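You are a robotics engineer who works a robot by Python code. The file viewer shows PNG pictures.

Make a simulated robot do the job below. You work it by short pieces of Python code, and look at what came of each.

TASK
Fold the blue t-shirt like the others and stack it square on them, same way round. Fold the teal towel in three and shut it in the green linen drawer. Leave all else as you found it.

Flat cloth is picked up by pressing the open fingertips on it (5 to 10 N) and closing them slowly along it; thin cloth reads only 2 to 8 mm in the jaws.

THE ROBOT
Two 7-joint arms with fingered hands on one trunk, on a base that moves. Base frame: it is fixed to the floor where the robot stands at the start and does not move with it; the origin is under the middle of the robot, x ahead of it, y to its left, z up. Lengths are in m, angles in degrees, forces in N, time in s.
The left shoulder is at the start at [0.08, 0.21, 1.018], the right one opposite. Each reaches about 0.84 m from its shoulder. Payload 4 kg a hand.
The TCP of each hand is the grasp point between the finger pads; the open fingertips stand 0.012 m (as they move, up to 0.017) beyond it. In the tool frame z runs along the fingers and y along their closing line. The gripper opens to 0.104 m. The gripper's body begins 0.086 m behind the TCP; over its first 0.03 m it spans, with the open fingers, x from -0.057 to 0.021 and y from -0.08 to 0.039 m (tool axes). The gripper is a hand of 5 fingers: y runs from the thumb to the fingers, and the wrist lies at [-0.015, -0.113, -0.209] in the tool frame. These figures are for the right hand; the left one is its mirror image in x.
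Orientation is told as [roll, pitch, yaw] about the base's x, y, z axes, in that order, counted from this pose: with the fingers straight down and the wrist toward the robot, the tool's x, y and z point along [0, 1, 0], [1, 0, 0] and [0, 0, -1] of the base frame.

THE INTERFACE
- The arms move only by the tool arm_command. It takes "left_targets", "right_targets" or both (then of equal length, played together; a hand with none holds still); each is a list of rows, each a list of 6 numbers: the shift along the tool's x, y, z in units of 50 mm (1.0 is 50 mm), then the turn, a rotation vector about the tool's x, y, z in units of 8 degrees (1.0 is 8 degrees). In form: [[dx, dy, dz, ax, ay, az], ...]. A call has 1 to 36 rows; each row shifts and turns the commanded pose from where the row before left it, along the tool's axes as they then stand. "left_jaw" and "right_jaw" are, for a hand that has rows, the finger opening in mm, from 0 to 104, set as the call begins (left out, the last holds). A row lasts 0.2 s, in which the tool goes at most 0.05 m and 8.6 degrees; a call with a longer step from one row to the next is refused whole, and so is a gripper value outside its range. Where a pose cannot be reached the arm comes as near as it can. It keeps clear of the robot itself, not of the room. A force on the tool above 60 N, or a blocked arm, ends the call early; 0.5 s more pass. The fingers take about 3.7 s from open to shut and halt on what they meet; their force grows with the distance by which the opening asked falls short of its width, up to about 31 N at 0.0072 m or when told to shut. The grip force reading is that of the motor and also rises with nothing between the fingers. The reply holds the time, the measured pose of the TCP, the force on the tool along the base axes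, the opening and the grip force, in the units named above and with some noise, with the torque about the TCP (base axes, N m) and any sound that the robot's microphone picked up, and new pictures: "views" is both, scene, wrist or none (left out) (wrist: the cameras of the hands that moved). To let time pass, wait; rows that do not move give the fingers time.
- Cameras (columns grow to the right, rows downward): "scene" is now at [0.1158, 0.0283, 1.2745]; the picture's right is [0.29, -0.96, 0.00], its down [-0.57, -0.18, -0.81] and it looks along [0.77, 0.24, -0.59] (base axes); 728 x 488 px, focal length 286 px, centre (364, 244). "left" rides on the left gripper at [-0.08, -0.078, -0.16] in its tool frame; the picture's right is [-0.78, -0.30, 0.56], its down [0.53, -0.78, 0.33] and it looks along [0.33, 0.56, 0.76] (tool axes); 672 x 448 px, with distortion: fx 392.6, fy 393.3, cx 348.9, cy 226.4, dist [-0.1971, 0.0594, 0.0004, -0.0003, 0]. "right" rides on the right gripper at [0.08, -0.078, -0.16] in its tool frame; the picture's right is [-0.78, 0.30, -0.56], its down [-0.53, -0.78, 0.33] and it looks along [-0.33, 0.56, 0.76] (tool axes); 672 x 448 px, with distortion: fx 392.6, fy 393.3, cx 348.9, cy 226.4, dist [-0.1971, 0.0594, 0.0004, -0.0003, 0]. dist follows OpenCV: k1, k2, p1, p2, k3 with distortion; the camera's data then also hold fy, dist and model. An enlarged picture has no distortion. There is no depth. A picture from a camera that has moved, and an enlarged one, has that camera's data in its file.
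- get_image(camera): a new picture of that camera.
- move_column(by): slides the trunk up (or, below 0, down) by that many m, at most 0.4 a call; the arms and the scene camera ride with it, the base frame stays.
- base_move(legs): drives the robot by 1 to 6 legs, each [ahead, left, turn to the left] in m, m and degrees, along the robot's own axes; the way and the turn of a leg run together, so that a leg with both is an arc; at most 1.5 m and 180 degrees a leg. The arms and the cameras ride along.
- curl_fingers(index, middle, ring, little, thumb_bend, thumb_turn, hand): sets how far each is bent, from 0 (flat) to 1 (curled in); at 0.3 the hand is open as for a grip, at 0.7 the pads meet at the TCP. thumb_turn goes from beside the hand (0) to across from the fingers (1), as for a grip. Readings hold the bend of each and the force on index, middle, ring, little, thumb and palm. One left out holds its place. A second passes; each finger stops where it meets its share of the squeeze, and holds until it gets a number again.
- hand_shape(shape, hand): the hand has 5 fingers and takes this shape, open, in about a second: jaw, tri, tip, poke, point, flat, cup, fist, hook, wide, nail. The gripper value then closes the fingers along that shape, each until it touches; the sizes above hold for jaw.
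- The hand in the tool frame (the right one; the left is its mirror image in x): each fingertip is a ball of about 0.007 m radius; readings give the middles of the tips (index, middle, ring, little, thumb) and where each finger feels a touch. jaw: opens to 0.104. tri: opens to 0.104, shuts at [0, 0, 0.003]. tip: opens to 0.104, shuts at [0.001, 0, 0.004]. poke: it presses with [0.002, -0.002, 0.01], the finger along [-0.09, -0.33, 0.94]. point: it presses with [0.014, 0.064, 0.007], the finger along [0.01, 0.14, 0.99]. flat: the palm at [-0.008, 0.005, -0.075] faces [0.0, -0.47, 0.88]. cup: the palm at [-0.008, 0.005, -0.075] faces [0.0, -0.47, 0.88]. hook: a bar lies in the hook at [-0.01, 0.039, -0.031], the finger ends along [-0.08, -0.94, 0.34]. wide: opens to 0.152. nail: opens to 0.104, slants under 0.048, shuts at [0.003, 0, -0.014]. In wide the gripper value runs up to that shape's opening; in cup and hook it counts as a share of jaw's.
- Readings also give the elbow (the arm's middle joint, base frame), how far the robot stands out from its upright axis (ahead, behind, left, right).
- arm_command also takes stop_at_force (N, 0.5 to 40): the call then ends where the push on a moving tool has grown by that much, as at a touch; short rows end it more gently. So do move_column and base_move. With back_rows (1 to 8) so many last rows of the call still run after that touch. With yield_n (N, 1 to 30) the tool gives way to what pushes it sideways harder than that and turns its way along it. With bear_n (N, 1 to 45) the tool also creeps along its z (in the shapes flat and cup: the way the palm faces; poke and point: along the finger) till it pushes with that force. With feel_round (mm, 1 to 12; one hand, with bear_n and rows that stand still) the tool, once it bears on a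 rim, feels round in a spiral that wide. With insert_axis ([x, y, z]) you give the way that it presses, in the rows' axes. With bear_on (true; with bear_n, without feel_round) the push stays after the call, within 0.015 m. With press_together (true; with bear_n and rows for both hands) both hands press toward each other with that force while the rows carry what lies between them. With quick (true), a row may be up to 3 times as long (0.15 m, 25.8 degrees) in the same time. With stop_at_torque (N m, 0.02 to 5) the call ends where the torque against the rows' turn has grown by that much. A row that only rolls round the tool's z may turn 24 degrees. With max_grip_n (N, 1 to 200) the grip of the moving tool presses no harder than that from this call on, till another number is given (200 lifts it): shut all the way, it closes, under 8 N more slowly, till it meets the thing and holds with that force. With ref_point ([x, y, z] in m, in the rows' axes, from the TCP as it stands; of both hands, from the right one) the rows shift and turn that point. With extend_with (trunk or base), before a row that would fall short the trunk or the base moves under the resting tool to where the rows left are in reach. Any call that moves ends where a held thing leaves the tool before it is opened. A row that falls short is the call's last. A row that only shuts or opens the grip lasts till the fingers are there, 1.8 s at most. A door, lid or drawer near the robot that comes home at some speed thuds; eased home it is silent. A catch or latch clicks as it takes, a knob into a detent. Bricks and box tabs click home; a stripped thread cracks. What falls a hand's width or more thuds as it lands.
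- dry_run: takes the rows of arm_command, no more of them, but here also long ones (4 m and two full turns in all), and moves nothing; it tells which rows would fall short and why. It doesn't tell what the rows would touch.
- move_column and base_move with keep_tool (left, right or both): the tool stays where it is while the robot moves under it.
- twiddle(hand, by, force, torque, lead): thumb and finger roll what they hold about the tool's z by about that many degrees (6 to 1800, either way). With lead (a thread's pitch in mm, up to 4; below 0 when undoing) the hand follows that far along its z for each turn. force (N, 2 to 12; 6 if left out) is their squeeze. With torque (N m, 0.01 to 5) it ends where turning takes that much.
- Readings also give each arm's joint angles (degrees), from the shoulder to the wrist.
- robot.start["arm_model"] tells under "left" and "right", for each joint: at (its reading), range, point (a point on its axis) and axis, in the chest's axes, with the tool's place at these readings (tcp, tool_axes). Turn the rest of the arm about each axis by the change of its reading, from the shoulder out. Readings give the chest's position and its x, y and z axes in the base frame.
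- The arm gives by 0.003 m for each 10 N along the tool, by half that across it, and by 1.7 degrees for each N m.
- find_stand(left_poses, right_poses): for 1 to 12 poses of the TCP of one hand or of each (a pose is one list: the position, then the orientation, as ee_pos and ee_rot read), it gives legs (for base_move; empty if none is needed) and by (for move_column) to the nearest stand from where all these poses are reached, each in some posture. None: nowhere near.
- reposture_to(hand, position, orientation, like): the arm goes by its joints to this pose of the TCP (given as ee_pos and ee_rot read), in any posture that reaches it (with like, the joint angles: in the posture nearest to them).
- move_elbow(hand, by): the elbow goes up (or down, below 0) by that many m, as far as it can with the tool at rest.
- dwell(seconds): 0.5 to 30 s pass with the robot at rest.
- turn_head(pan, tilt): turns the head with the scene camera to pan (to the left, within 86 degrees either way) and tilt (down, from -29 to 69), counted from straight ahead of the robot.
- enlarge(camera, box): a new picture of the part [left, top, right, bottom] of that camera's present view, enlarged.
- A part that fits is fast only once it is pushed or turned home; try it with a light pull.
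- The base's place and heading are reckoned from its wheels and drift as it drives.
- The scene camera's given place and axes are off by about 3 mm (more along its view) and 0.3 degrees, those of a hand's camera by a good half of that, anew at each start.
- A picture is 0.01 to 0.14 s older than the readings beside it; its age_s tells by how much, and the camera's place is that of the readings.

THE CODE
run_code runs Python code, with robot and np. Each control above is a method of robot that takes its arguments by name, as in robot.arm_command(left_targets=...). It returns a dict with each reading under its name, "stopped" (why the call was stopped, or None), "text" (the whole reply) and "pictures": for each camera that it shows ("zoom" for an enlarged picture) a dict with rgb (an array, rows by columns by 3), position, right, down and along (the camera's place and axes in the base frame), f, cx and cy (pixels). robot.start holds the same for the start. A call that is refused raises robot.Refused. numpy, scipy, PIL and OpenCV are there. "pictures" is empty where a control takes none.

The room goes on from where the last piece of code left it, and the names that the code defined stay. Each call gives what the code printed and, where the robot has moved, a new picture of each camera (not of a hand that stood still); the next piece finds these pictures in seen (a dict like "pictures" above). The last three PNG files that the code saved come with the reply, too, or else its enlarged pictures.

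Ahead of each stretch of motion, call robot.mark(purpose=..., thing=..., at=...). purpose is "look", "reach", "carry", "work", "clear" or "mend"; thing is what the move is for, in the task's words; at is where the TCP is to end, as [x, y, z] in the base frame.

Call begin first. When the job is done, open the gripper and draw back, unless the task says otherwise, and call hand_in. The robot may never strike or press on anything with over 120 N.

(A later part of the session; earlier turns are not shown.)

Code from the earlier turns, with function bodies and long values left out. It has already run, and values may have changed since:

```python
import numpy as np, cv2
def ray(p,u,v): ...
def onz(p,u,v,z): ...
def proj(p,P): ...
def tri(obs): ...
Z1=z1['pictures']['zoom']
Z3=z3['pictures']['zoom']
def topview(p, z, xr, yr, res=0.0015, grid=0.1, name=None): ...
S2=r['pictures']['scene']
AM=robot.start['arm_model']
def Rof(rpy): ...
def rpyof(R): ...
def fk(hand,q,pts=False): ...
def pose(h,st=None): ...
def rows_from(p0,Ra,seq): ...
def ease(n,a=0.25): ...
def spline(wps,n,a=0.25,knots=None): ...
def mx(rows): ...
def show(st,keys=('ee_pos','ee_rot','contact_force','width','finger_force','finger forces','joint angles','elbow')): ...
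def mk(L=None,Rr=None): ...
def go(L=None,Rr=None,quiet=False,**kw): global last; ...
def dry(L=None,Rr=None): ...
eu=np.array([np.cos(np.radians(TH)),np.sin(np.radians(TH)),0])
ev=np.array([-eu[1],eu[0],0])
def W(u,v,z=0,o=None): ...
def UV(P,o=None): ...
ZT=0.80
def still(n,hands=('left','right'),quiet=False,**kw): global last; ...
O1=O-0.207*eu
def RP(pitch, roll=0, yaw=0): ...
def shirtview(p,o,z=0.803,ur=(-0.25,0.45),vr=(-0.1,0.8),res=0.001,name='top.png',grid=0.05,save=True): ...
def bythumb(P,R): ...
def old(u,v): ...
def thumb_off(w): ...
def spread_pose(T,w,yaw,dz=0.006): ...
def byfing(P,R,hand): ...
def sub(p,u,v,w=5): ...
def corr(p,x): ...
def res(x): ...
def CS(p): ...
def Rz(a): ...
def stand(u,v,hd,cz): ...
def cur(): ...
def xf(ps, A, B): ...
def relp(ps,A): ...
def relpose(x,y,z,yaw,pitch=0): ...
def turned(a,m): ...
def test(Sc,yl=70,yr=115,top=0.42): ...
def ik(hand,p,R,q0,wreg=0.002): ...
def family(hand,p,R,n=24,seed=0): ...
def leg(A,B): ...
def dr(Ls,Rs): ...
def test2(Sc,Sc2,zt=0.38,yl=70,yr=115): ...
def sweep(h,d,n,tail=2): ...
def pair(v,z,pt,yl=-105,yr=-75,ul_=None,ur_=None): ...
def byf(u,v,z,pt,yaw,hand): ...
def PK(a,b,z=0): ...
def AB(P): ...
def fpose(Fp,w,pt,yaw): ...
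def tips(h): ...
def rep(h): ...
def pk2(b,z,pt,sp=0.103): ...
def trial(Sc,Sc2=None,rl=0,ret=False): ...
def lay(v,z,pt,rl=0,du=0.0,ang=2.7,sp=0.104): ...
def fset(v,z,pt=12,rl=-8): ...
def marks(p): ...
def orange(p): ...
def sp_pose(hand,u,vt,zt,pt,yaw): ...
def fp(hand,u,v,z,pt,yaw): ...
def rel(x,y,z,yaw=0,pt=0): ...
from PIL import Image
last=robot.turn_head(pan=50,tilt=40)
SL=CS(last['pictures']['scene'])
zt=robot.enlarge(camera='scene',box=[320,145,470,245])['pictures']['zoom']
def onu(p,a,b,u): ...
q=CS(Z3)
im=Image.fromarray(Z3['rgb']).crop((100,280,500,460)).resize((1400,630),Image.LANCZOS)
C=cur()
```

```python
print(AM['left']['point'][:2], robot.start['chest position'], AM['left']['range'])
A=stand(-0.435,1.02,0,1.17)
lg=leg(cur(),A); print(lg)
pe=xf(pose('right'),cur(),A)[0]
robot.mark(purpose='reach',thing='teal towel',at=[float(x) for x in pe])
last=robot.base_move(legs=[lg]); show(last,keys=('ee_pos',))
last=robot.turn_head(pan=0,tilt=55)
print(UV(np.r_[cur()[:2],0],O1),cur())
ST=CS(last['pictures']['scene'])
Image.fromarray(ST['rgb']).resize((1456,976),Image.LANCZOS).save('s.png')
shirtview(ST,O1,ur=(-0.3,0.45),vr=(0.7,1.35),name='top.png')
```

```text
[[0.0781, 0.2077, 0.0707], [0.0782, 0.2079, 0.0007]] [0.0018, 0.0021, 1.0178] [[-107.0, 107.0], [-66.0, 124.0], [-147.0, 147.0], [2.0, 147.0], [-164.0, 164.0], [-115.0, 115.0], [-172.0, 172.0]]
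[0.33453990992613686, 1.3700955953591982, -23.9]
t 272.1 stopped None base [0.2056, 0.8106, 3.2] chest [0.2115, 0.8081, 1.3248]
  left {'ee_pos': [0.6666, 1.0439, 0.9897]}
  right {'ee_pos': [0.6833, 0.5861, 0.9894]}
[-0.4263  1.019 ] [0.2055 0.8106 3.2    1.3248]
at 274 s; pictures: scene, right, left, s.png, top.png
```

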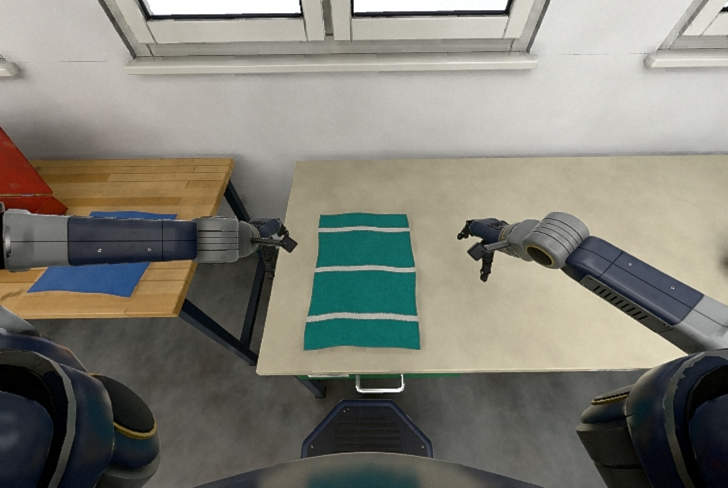

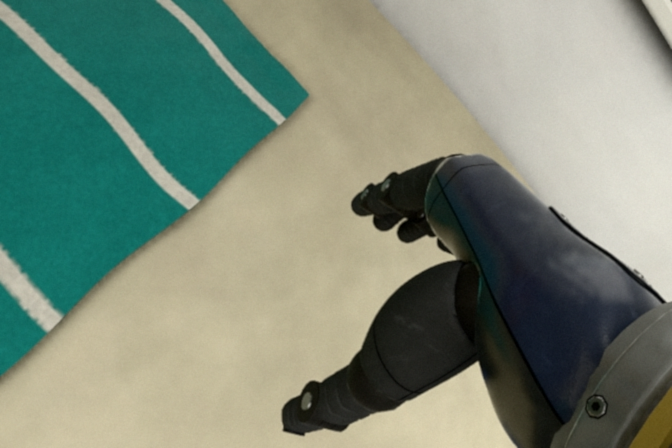

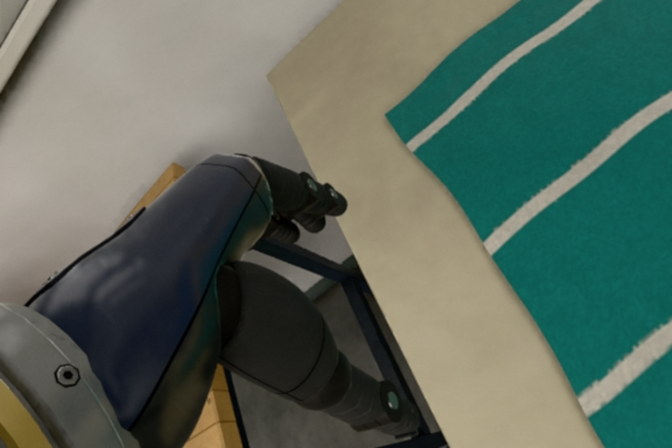

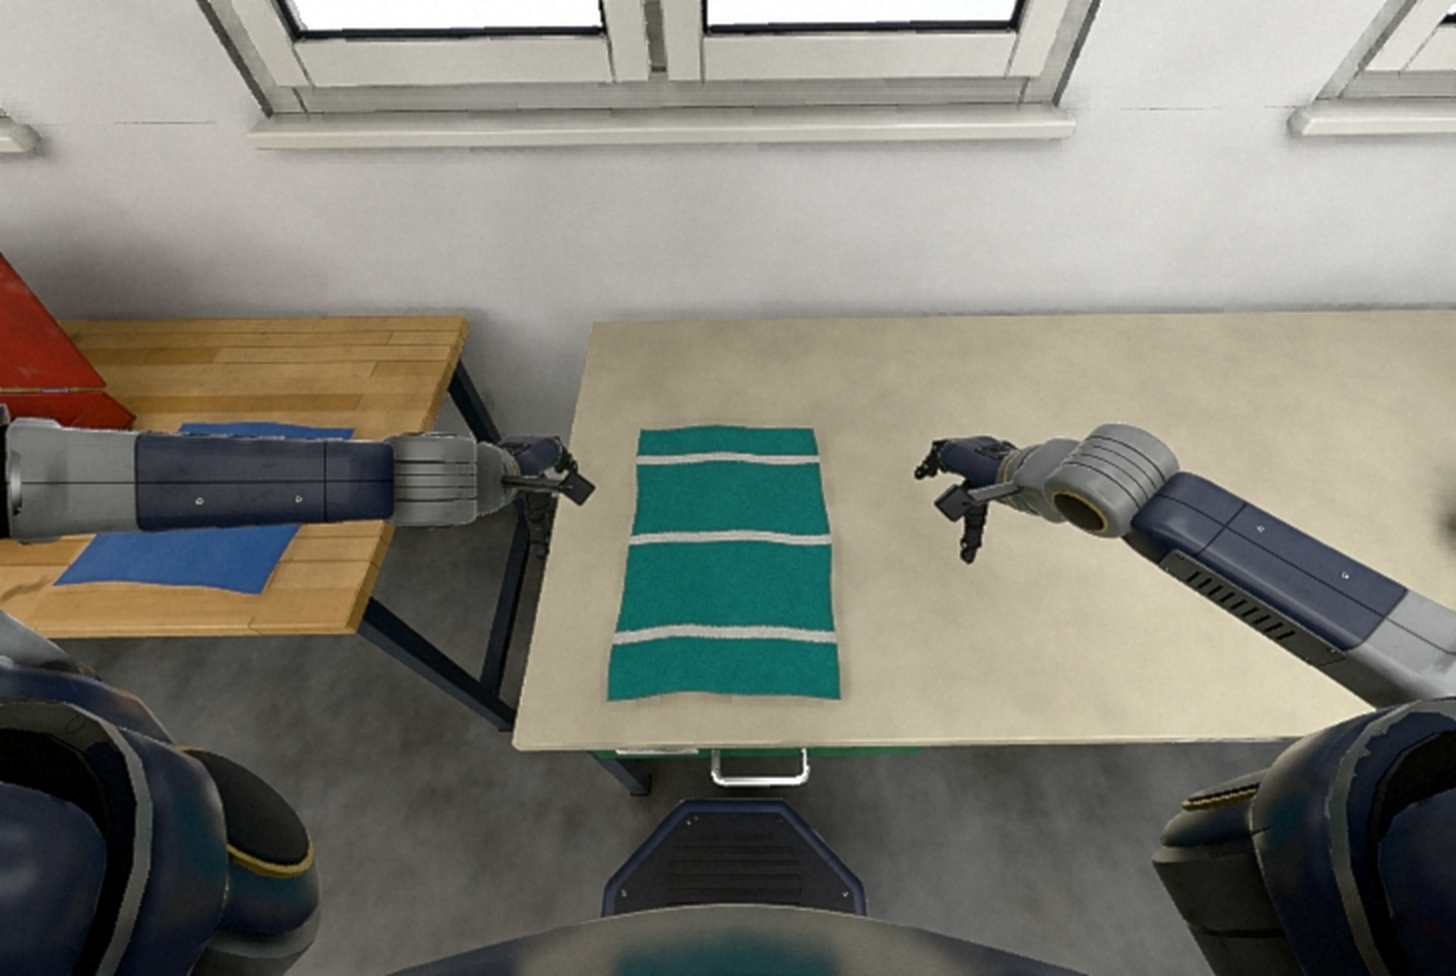

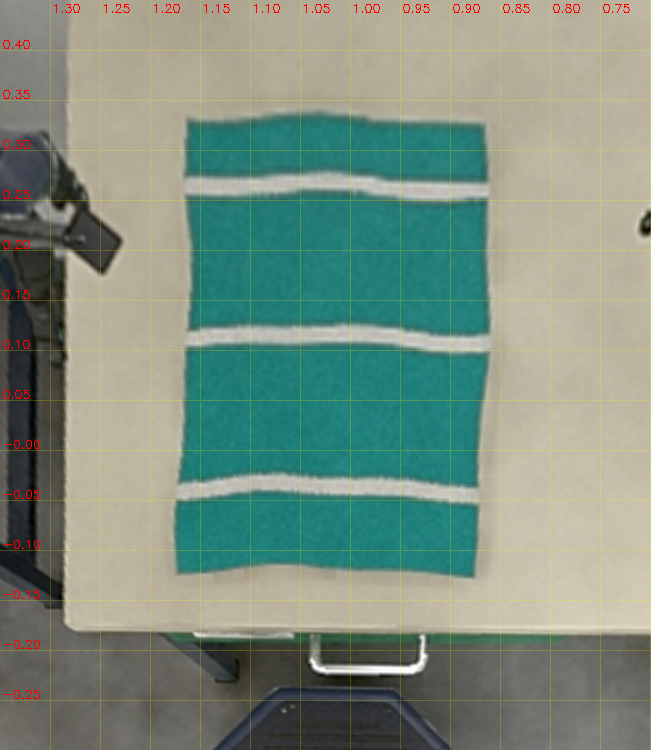

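```python
zt=CS(robot.enlarge(camera='scene',box=[250,200,480,405])['pictures']['zoom'])
zh=CS(robot.enlarge(camera='scene',box=[290,350,470,410])['pictures']['zoom'])
Image.fromarray(zh['rgb']).save('z.png'); print(zh['rgb'].shape)
a=shirtview(zt,O1,z=0.804,ur=(-0.25,0.4),vr=(0.8,1.25),save=False)
b=shirtview(seen['left'],O1,z=0.804,ur=(-0.25,0.4),vr=(0.8,1.25),save=False)
c=shirtview(seen['right'],O1,z=0.804,ur=(-0.25,0.4),vr=(0.8,1.25),save=False)
Image.fromarray(np.hstack([b,a,c])).save('top.png')
def towel_outline(p,z=0.804,ur=(-0.3,0.45),vr=(0.7,1.3),res=0.001):
    us=np.arange(ur[1],ur[0],-res); vs=np.arange(vr[1],vr[0],-res)
    U,V=np.meshgrid(us,vs,indexing='ij')
    P=np.array([O1[0],O1[1],z])+U.reshape(-1,1)*eu+V.reshape(-1,1)*ev
    uv=proj(p,P).astype(np.float32)
    im=cv2.remap(np.ascontiguousarray(p['rgb']),uv[:,0].reshape(U.shape),uv[:,1].reshape(U.shape),cv2.INTER_LINEAR).astype(float)
    m=(im[...,1]-im[...,0]>35)&(im[...,2]>0.75*im[...,1])&(im[...,2]<1.15*im[...,1])
    return us,vs,m
us,vs,m=towel_outline(zt)
for v in np.arange(0.885,1.17,0.025):
    j=np.argmin(abs(vs-v)); k=np.where(m[:,j])[0]; print('v %.3f u %.3f..%.3f L %.3f'%(v,us[k[-1]],us[k[0]],us[k[0]]-us[k[-1]]))
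for u in (-0.11,-0.06,0.0,0.035,0.08,0.15,0.185,0.23,0.29,0.32):
    i=np.argmin(abs(us-u)); k=np.where(m[i])[0]; print('u %.3f v %.3f..%.3f'%(u,vs[k[-1]],vs[k[0]]))
print(tri([(ST,640/2,429/2),(seen['left'],386,115)]), tri([(ST,813/2,429/2),(seen['right'],309,96)]))
```

```text
(488, 728, 3)
v 0.885 u -0.127..0.325 L 0.452
v 0.910 u -0.124..0.326 L 0.450
v 0.935 u -0.122..0.326 L 0.448
v 0.960 u -0.120..0.327 L 0.447
v 0.985 u -0.120..0.329 L 0.449
v 1.010 u -0.119..0.333 L 0.452
v 1.035 u -0.117..0.335 L 0.452
v 1.060 u -0.115..0.334 L 0.449
v 1.085 u -0.115..0.331 L 0.446
v 1.110 u -0.118..0.327 L 0.445
v 1.135 u -0.122..0.327 L 0.449
v 1.160 u -0.124..0.328 L 0.452
u -0.110 v 0.874..1.173
u -0.060 v 0.872..1.174
u 0.000 v 0.872..1.167
u 0.035 v 0.869..1.165
u 0.080 v 0.863..1.164
u 0.150 v 0.861..1.159
u 0.185 v 0.863..1.157
u 0.230 v 0.863..1.161
u 0.290 v 0.863..1.164
u 0.320 v 0.865..1.162
(array([0.9467, 1.0074, 0.8062]), [0.0002, 0.0002]) (array([0.9614, 0.7104, 0.8062]), [0.0001, 0.0001])
at 276 s; pictures: z.png, top.png
```

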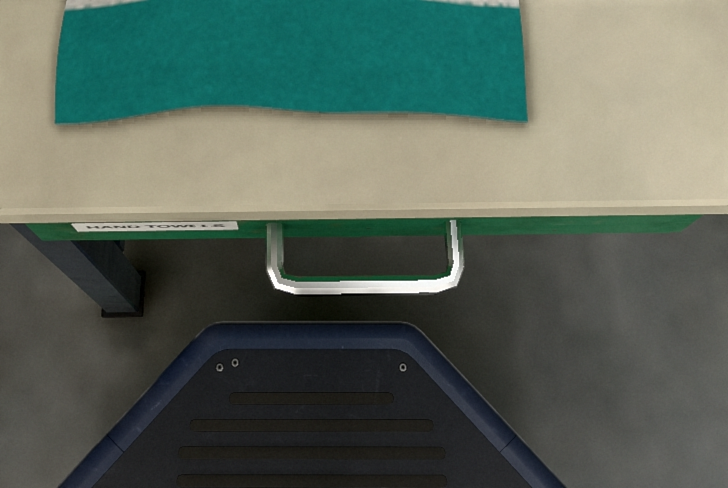

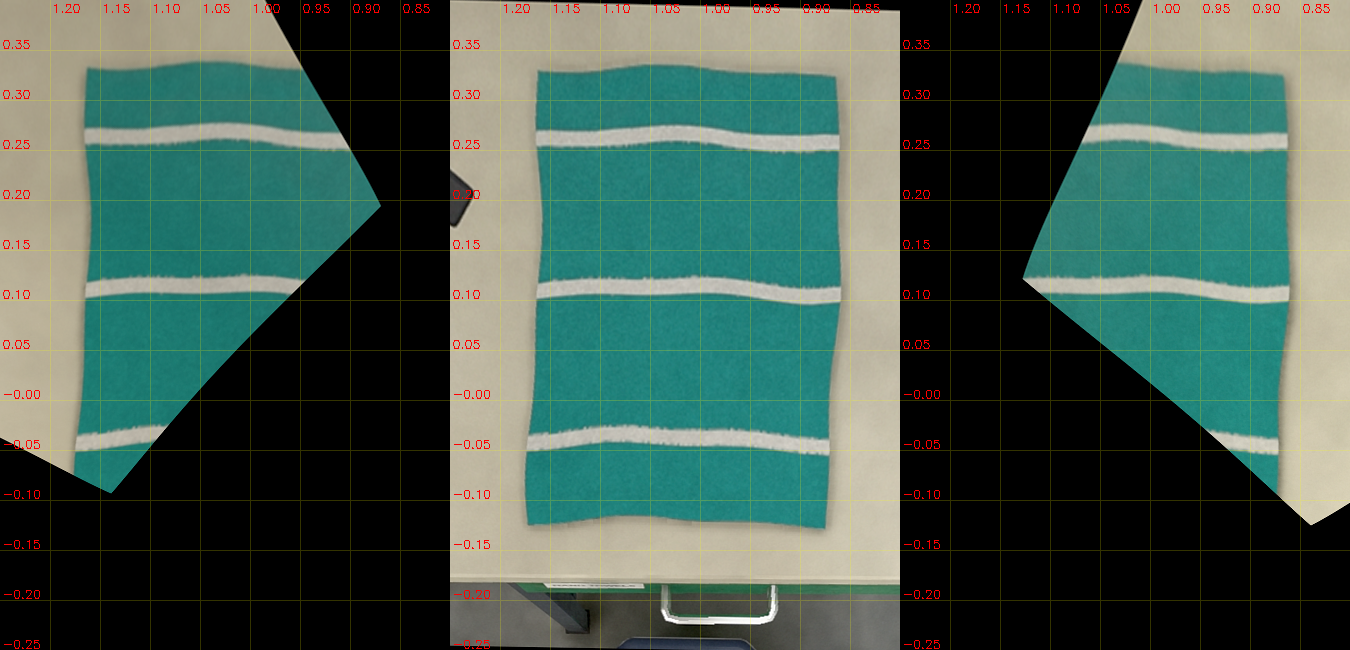

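```python
q=CS(Z3)
def T(obs):
    X,r=tri(obs); return np.r_[UV(X,O1),X[2]].round(3),r
print('barL',T([(zh,281,284),(q,190,368)])); print('barR',T([(zh,450,282),(q,281,384)]))
print('BR',T([(zh,684,230),(q,464,420)])); print('BL',T([(zh,42,240),(q,128,351)]))
print('table edge',UV(onz(zh,100,207,0.8),O1),UV(onz(zh,650,199,0.8),O1))
print('edge bottom',UV(onz(zh,100,222,0.77),O1),UV(onz(zh,650,214,0.77),O1))
print('posts',T([(zh,275,222),(q,218,346)]),T([(zh,454,219),(q,308,365)]))
OP=28
def pf(h,u,v,z,pt=0,yaw=12): return (W(u,v,z,O1),RP(pt,0,-yaw if h=='left' else yaw))
VL,VR=1.163-0.032,0.865+0.032
C=cur(); print(C)
for cz in (1.16,1.20):
    A=C.copy(); A[3]=cz
    L=[pf('left',0.305,VL,0.04),pf('left',0.305,VL,0.010),pf('left',0.18,VL,0.14,-15),pf('left',0.04,VL,0.03,-30)]
    R=[pf('right',0.305,VR,0.04),pf('right',0.305,VR,0.010),pf('right',0.18,VR,0.14,-15),pf('right',0.04,VR,0.03,-30)]
    dr([xf(w,A,C) for w in L],[xf(w,A,C) for w in R])
print(ZT)
```

```text
barL (array([-0.204,  1.032,  0.714]), [0.0015, 0.0015])
barR (array([-0.203,  0.92 ,  0.713]), [0.0033, 0.0033])
BR (array([-0.168,  0.747,  0.665]), [0.0012, 0.0012])
BL (array([-0.165,  1.202,  0.662]), [0.0028, 0.0028])
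table edge [-0.1733  1.1405] [-0.1748  0.8052]
edge bottom [-0.1762  1.1448] [-0.1778  0.7986]
posts (array([-0.167,  1.036,  0.71 ]), [0.0002, 0.0002]) (array([-0.169,  0.916,  0.712]), [0.0011, 0.0011])
[0.2055 0.8106 3.2    1.3248]
['every row is in reach']
['every row is in reach']
0.8
at 278 s; pictures: scene
```

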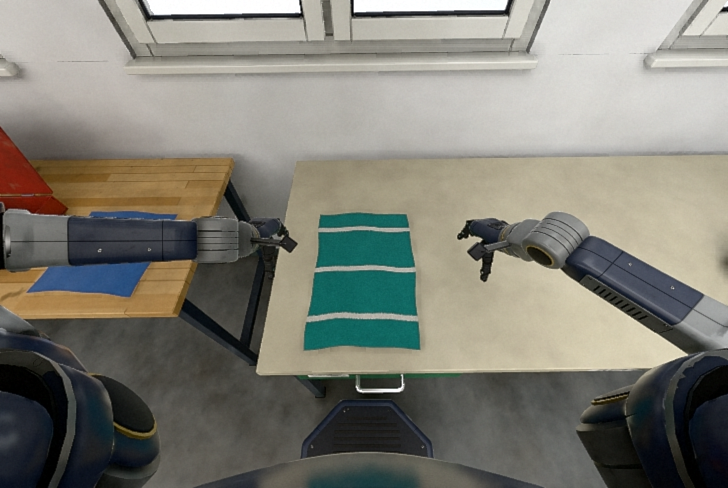

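```python
robot.mark(purpose='reach',thing='teal towel',at=[float(x) for x in pf('right',0.301,VR,0.02)[0]])
last=robot.move_column(by=-0.125); show(last,keys=('ee_pos',))
L=spline([pose('left'),pf('left',0.27,VL+0.005,0.055),pf('left',0.302,VL,0.022)],14)
R=spline([pose('right'),pf('right',0.27,VR-0.005,0.055),pf('right',0.300,VR,0.022)],14)
print(mx(rows_from(*pose('left'),L)),mx(rows_from(*pose('right'),R)))
if dr(L,R):
    go(L,R,left_jaw=30,right_jaw=30)
    for h in ('left','right'): print(h,[np.r_[UV(t,O1),t[2]].round(3).tolist() for t in tips(h)])
```

```text
t 280.8 stopped None base [0.2055, 0.8106, 3.2] chest [0.2111, 0.8088, 1.2013]
  left {'ee_pos': [0.6661, 1.0443, 0.8652]}
  right {'ee_pos': [0.683, 0.5859, 0.8649]}
(np.float64(0.028205508499189232), np.float64(0.6731041953652818)) (np.float64(0.03252601422888989), np.float64(0.08520004922043806))
['every row is in reach']
t 284.4 stopped None base [0.2055, 0.8106, 3.2] chest [0.2132, 0.8091, 1.1999]
  left {'ee_pos': [0.9244, 0.9749, 0.8212], 'ee_rot': [0.2, 0.2, -7.7], 'contact_force': [-2.0, 0.0, -0.2], 'width': 0.0281, 'finger_force': 0.1, 'finger forces': [0.1, 0.1, 0.0, 0.1, 0.0, 0.1], 'joint angles': [11.6, 79.3, -114.0, 35.3, 89.5, -32.0, 21.9], 'elbow': [0.559, 1.116, 1.152]}
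  right {'ee_pos': [0.9393, 0.7417, 0.8207], 'ee_rot': [0.0, 0.0, 16.2], 'contact_force': [0.7, -1.3, 0.2], 'width': 0.0304, 'finger_force': 0.1, 'finger forces': [0.1, 0.0, 0.0, 0.0, 0.0, 0.1], 'joint angles': [10.6, 69.8, -82.7, 33.0, 63.3, -40.6, 15.3], 'elbow': [0.576, 0.548, 1.094]}
  TEXT: ["left joints allow a turn about the tool's z of: [0.0, -50.0]", "right joints allow a turn about the tool's z of: [50.0, -20.0]"]
left [[0.324, 1.121, 0.817], [0.326, 1.138, 0.818], [0.33, 1.154, 0.821], [0.337, 1.168, 0.833], [0.282, 1.136, 0.819]]
right [[0.321, 0.908, 0.817], [0.323, 0.891, 0.816], [0.329, 0.875, 0.822], [0.334, 0.862, 0.832], [0.278, 0.893, 0.818]]
at 284 s; pictures: scene, right, left
```

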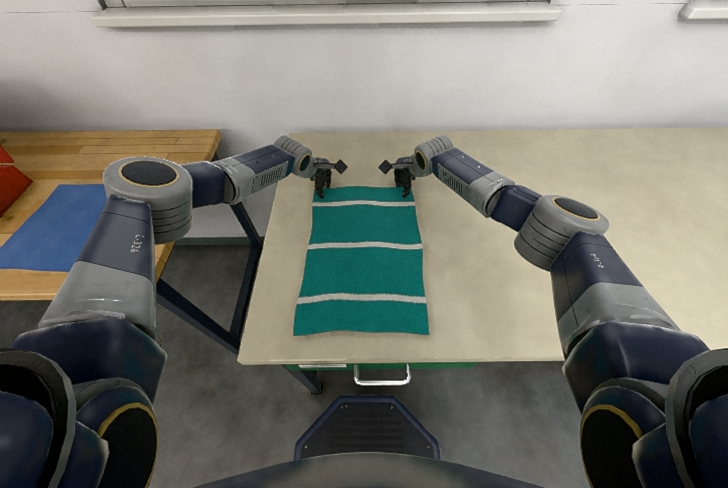

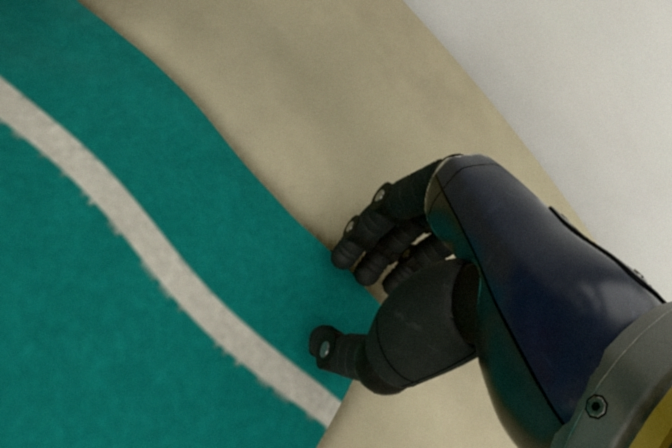

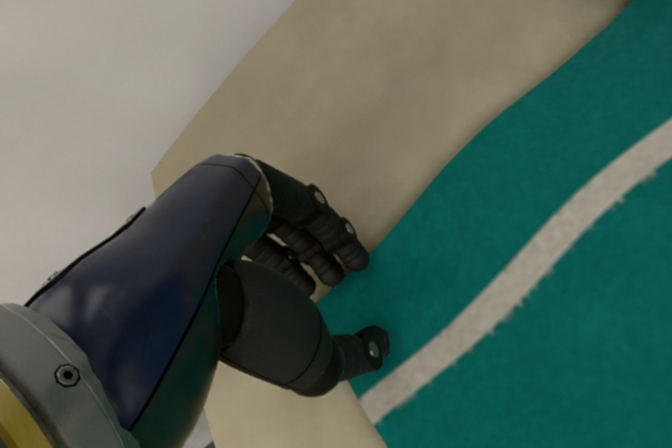

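```python
robot.mark(purpose='work',thing='teal towel',at=[float(x) for x in pf('right',0.04,VR,0.035)[0]])
still(6,bear_n=7)
still(8,bear_n=7,left_jaw=0,right_jaw=0,max_grip_n=18)
for h in ('left','right'): print(h,[np.r_[UV(t,O1),t[2]].round(3).tolist() for t in tips(h)])
zt1=CS(robot.enlarge(camera='scene',box=[280,150,440,257])['pictures']['zoom'])
```

```text
t 286.1 stopped None base [0.2055, 0.8106, 3.2] chest [0.2108, 0.8088, 1.2]
  left {'ee_pos': [0.9255, 0.9746, 0.814], 'ee_rot': [0.2, -0.1, -7.7], 'contact_force': [-1.4, 1.1, 6.7], 'width': 0.0308, 'finger_force': 0.1, 'finger forces': [0.1, 0.1, 0.0, 0.2, 0.0, 0.0], 'joint angles': [10.6, 77.8, -113.1, 32.8, 89.7, -31.3, 20.3], 'elbow': [0.559, 1.111, 1.144]}
  right {'ee_pos': [0.9396, 0.7414, 0.8143], 'ee_rot': [0.0, -0.2, 16.1], 'contact_force': [1.3, -3.3, 6.9], 'width': 0.03, 'finger_force': 0.1, 'finger forces': [0.1, 0.0, 0.0, 0.0, 0.1, 0.1], 'joint angles': [9.5, 69.1, -82.1, 30.9, 63.7, -39.4, 14.0], 'elbow': [0.575, 0.553, 1.09]}
t 289.5 stopped None base [0.2055, 0.8106, 3.2] chest [0.2105, 0.8085, 1.2]
  left {'ee_pos': [0.9254, 0.9716, 0.8145], 'ee_rot': [-0.2, -0.3, -7.8], 'contact_force': [-1.8, -3.3, 7.0], 'width': 0.0, 'finger_force': 17.7, 'finger forces': [0.2, 0.0, 0.0, 0.1, 0.1, 0.0], 'joint angles': [10.6, 77.7, -112.9, 32.9, 89.8, -31.1, 20.2], 'elbow': [0.559, 1.111, 1.144]}
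  right {'ee_pos': [0.9389, 0.7428, 0.8152], 'ee_rot': [0.2, -0.2, 16.2], 'contact_force': [-0.7, -1.0, 6.9], 'width': 0.0, 'finger_force': 18.7, 'finger forces': [0.0, 0.0, 0.1, 0.0, 0.1, 0.0], 'joint angles': [9.4, 69.1, -82.0, 31.0, 63.7, -39.6, 14.1], 'elbow': [0.576, 0.553, 1.091]}
left [[0.305, 1.123, 0.81], [0.309, 1.139, 0.811], [0.309, 1.155, 0.814], [0.313, 1.17, 0.827], [0.296, 1.133, 0.811]]
right [[0.302, 0.908, 0.811], [0.306, 0.887, 0.812], [0.305, 0.872, 0.815], [0.311, 0.858, 0.827], [0.291, 0.896, 0.811]]
at 290 s; pictures: scene, right, left, 349_zoom.png
```

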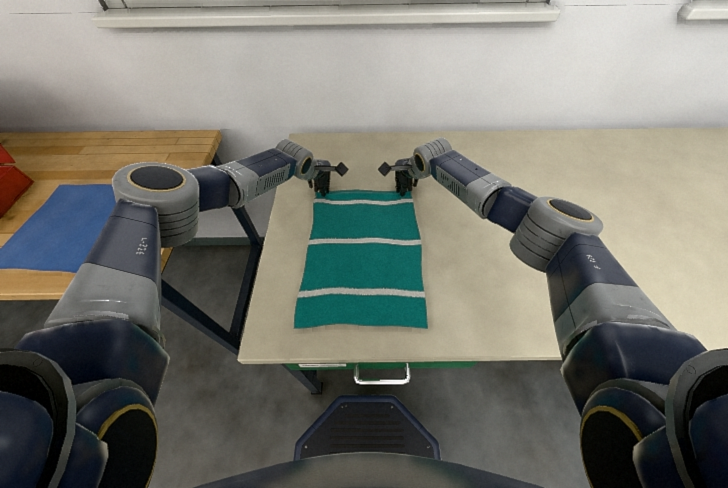

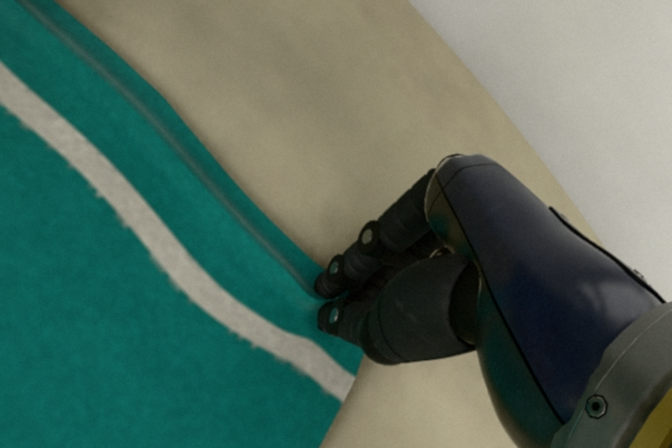

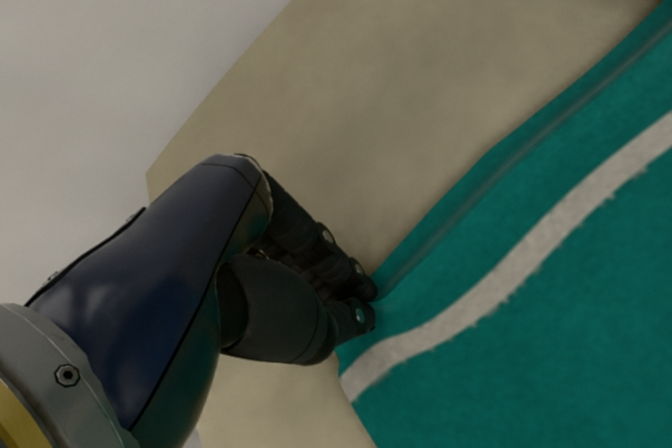

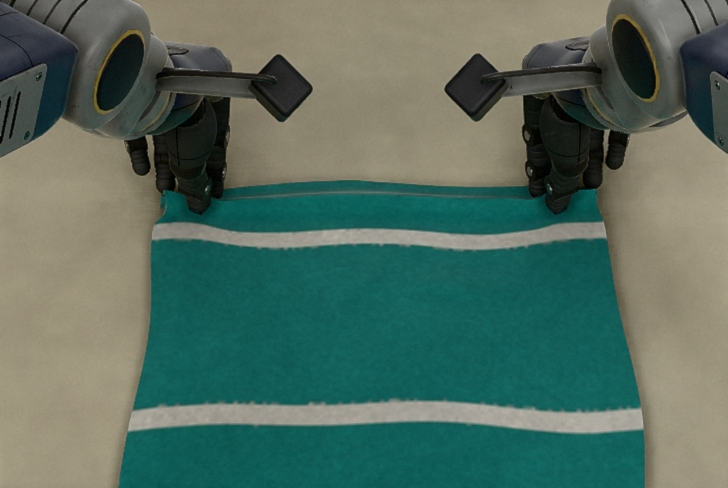

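```python
zt=CS(robot.enlarge(camera='scene',box=[250,175,480,345])['pictures']['zoom'])
us,vs,m=towel_outline(zt,z=0.805)
ne=[]
for v in np.arange(0.885,1.17,0.035):
    j=np.argmin(abs(vs-v)); k=np.where(m[:,j])[0]; ne.append(us[k[-1]]); print('v %.3f u %.3f..%.3f'%(v,us[k[-1]],us[k[0]]))
u0=np.mean(ne); uf=u0+0.298; print(u0,uf)
uv0={h:UV(pose(h)[0],O1) for h in ('left','right')}; print(uv0)
def arc1(h,angs):
    u,v=uv0[h]; r=u-uf; out=[]
    for a in angs:
        t=np.radians(a); out.append(pf(h,uf+r*np.cos(t),v+0.004*a/180,0.014+0.97*r*np.sin(t),pt=-30*a/165))
    return out
L=spline([pose('left')]+arc1('left',[15,30,45,60,75]),7); R=spline([pose('right')]+arc1('right',[15,30,45,60,75]),7)
print(mx(rows_from(*pose('left'),L)))
go(L,R)
```

```text
v 0.885 u -0.115..0.296
v 0.920 u -0.111..0.309
v 0.955 u -0.109..0.310
v 0.990 u -0.108..0.313
v 1.025 u -0.105..0.317
v 1.060 u -0.102..0.317
v 1.095 u -0.103..0.314
v 1.130 u -0.107..0.290
v 1.165 u -0.110..0.039
-0.10777777777777826 0.19022222222222174
{'left': array([0.3033, 1.1281]), 'right': array([0.3004, 0.8989])}
(np.float64(0.02629422349115958), np.float64(2.483340765880509))
t 291.7 stopped None base [0.2055, 0.8106, 3.2] chest [0.2126, 0.809, 1.1996]
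  left {'ee_pos': [0.8409, 0.9696, 0.9158], 'ee_rot': [0.1, -13.4, -8.1], 'contact_force': [-0.7, -3.0, -0.8], 'width': 0.0, 'finger_force': 17.9, 'finger forces': [0.0, 0.0, 0.0, 0.0, 0.0, 0.0], 'joint angles': [32.8, 93.5, -116.3, 84.1, 39.8, -34.4, 77.8], 'elbow': [0.508, 1.213, 1.227]}
  right {'ee_pos': [0.8573, 0.7385, 0.9142], 'ee_rot': [-0.3, -13.6, 16.0], 'contact_force': [1.9, 3.5, -0.7], 'width': 0.0, 'finger_force': 18.5, 'finger forces': [0.1, 0.0, 0.0, 0.1, 0.1, 0.0], 'joint angles': [35.2, 68.7, -87.9, 82.4, 33.4, -49.7, 47.6], 'elbow': [0.526, 0.439, 1.09]}
  TEXT: ["left joints allow a turn about the tool's z of: [30.0, -140.0]", "right joints allow a turn about the tool's z of: [130.0, -30.0]"]
at 292 s; pictures: scene, right, left, 351_zoom.png
```

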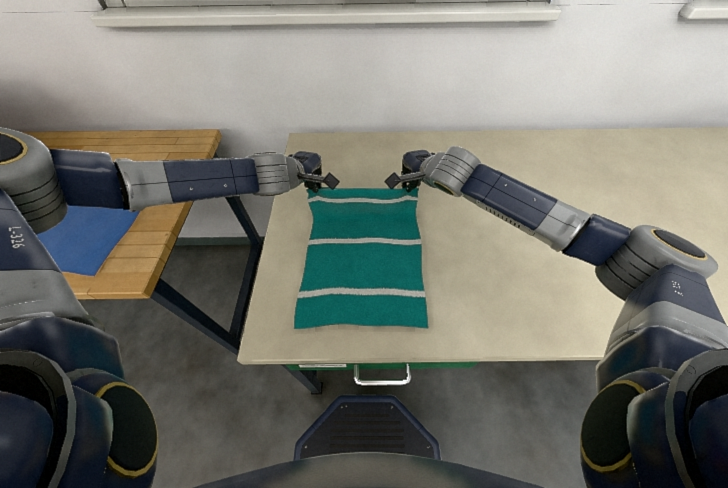

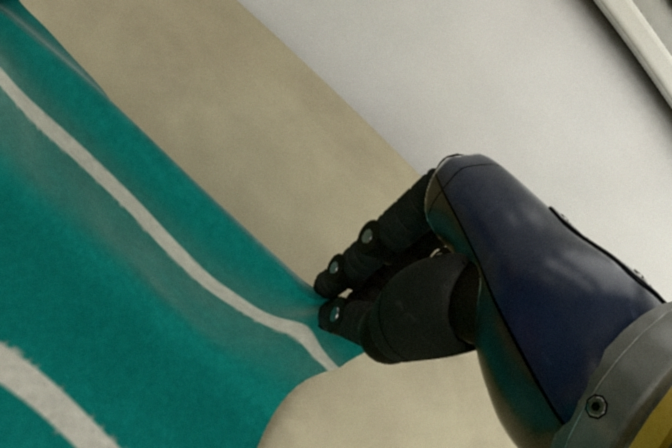

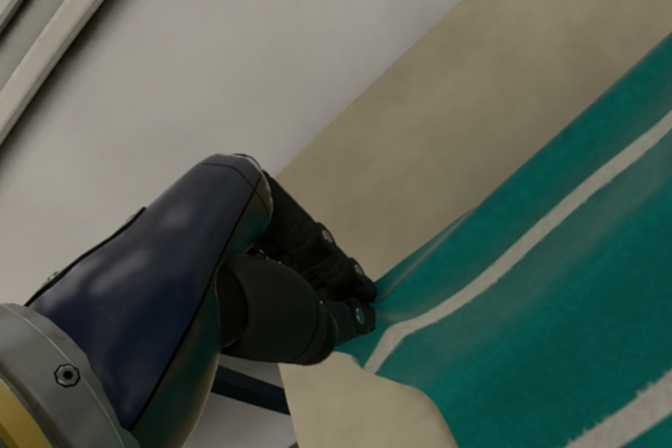

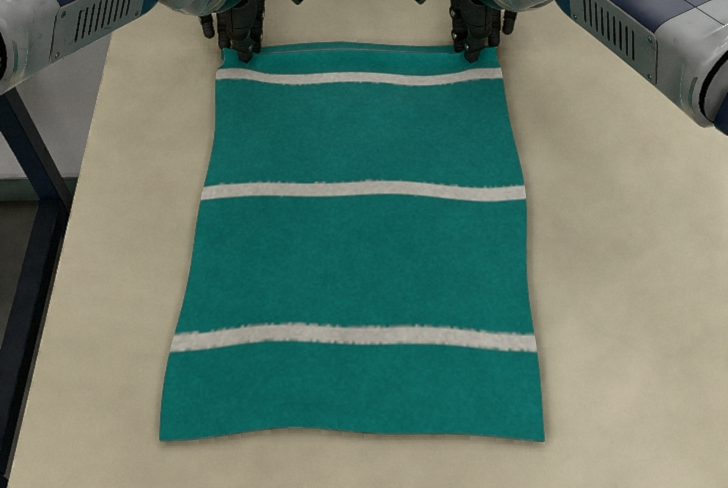

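```python
def arc1(h,angs):
    u,v=uv0[h]; r=u-uf; out=[]
    for a in angs:
        t=np.radians(a); out.append(pf(h,uf+0.96*r*np.cos(t),v+0.006*a/180,0.016+0.93*r*np.sin(t),pt=-36*a/170+2*(170-a)/95))
    return out
an=[95,115,135,155,170]
L=spline([pose('left')]+arc1('left',an),10); R=spline([pose('right')]+arc1('right',an),10)
print(mx(rows_from(*pose('left'),L)))
if dr(L,R):
    go(L,R)
    zt=CS(robot.enlarge(camera='scene',box=[250,175,480,345])['pictures']['zoom'])
    a=shirtview(zt,O1,z=0.810,ur=(-0.2,0.35),vr=(0.8,1.25),save=False)
    b=shirtview(robot.get_image(camera='left')['pictures']['left'],O1,z=0.810,ur=(-0.2,0.35),vr=(0.8,1.25),save=False)
    c=shirtview(robot.get_image(camera='right')['pictures']['right'],O1,z=0.810,ur=(-0.2,0.35),vr=(0.8,1.25),save=False)
    Image.fromarray(np.hstack([b,a,c])).save('top.png'); Image.fromarray(zt['rgb']).save('z.png')
    print({h:UV(pose(h)[0],O1) for h in ('left','right')})
```

```text
(np.float64(0.022924764314134045), np.float64(2.8458372527527733))
['every row is in reach']
t 294.9 stopped None base [0.2055, 0.8106, 3.2] chest [0.2107, 0.8091, 1.2008]
  left {'ee_pos': [0.7056, 0.9617, 0.8338], 'ee_rot': [0.2, -36.0, -7.8], 'contact_force': [-0.4, -1.1, 1.3], 'width': 0.0, 'finger_force': 18.1, 'finger forces': [0.0, 0.0, 0.1, 0.0, 0.0, 0.0], 'joint angles': [59.4, 57.4, -131.5, 103.1, -43.1, -52.9, 108.6], 'elbow': [0.383, 1.26, 1.05]}
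  right {'ee_pos': [0.725, 0.7324, 0.8332], 'ee_rot': [0.1, -35.5, 16.3], 'contact_force': [2.4, 1.1, -0.6], 'width': 0.0, 'finger_force': 17.9, 'finger forces': [0.1, 0.1, 0.1, 0.0, 0.0, 0.1], 'joint angles': [81.0, 31.8, -122.1, 101.6, -38.9, -30.8, 71.8], 'elbow': [0.319, 0.436, 0.952]}
  TEXT: ["left joints allow a turn about the tool's z of: [100.0, -300.0]", "right joints allow a turn about the tool's z of: [130.0, -310.0]"]
{'left': array([0.0834, 1.1339]), 'right': array([0.0863, 0.9038])}
at 295 s; pictures: scene, right, left, top.png, z.png
```

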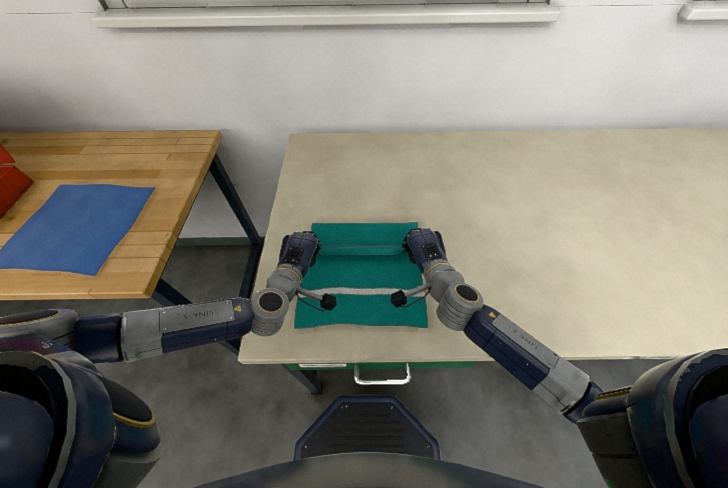

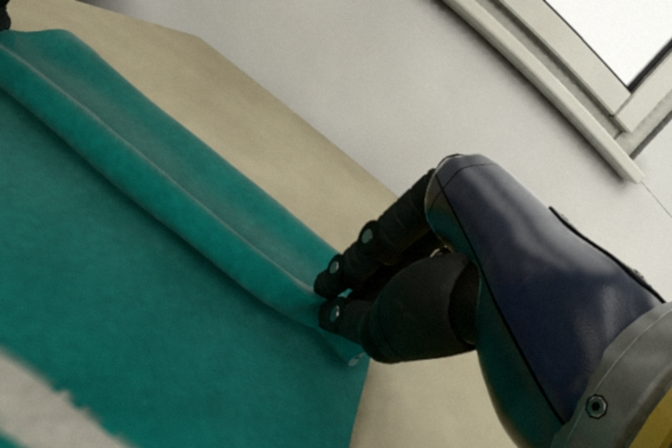

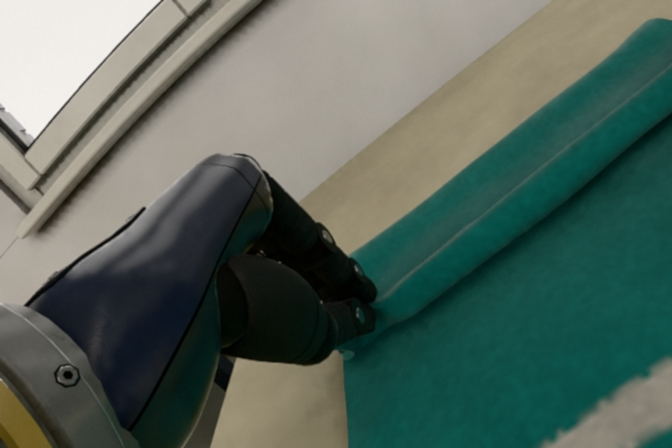

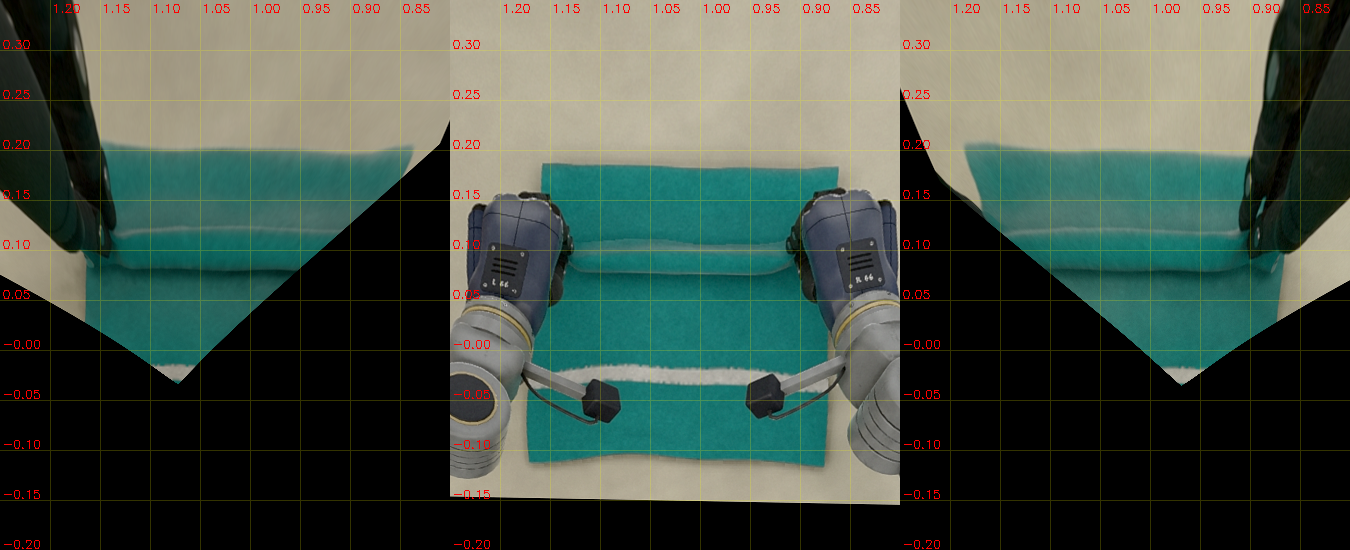

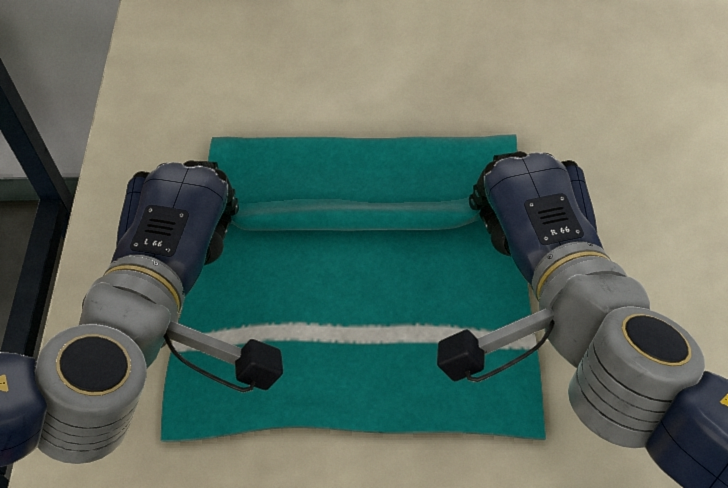

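```python
robot.mark(purpose='clear',thing='teal towel',at=[float(x) for x in pf('right',0.084,0.904,0.033)[0]])
uv1={h:UV(pose(h)[0],O1) for h in ('left','right')}
L=spline([pose('left'),pf('left',uv1['left'][0]-0.006,uv1['left'][1],0.034,-20)],4)
R=spline([pose('right'),pf('right',uv1['right'][0]-0.006,uv1['right'][1],0.034,-20)],4)
go(L,R,left_jaw=34,right_jaw=34)
def look3(z=0.81,box=[250,175,480,345],ur=(-0.2,0.35),vr=(0.8,1.25)):
    global zt
    zt=CS(robot.enlarge(camera='scene',box=box)['pictures']['zoom'])
    a=shirtview(zt,O1,z=z,ur=ur,vr=vr,save=False)
    b=shirtview(robot.get_image(camera='left')['pictures']['left'],O1,z=z,ur=ur,vr=vr,save=False)
    c=shirtview(robot.get_image(camera='right')['pictures']['right'],O1,z=z,ur=ur,vr=vr,save=False)
    Image.fromarray(np.hstack([b,a,c])).save('top.png'); Image.fromarray(zt['rgb']).save('z.png')
    for h in ('left','right'): print(h,np.r_[UV(pose(h)[0],O1),pose(h)[0][2]].round(3),[np.r_[UV(t,O1),t[2]].round(3).tolist() for t in tips(h)])
look3()
```

```text
t 296.3 stopped None base [0.2055, 0.8106, 3.2] chest [0.2112, 0.8092, 1.1993]
  left {'ee_pos': [0.6989, 0.9614, 0.8339], 'ee_rot': [-0.2, -20.1, -8.0], 'contact_force': [-1.2, 1.6, -1.0], 'width': 0.035, 'finger_force': 0.0, 'finger forces': [0.0, 0.1, 0.0, 0.0, 0.1, 0.0], 'joint angles': [51.6, 69.0, -125.0, 107.6, -9.3, -51.8, 95.9], 'elbow': [0.427, 1.2651, 1.103]}
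  right {'ee_pos': [0.7191, 0.731, 0.8346], 'ee_rot': [-0.2, -20.3, 15.9], 'contact_force': [2.5, 0.3, -0.4], 'width': 0.0342, 'finger_force': 0.1, 'finger forces': [0.1, 0.0, 0.0, 0.0, 0.0, 0.0], 'joint angles': [62.5, 43.8, -110.4, 105.8, -6.2, -48.8, 59.4], 'elbow': [0.393, 0.411, 0.988]}
  TEXT: ["left joints allow a turn about the tool's z of: [330.0, -100.0]", "right joints allow a turn about the tool's z of: [110.0, -330.0]"]
left [0.077 1.134 0.834] [[0.098, 1.123, 0.839], [0.103, 1.14, 0.839], [0.106, 1.157, 0.843], [0.106, 1.172, 0.854], [0.055, 1.139, 0.822]]
right [0.08  0.903 0.835] [[0.102, 0.914, 0.839], [0.106, 0.897, 0.839], [0.108, 0.881, 0.842], [0.109, 0.866, 0.855], [0.058, 0.898, 0.823]]
at 296 s; pictures: scene, right, left, top.png, z.png
```

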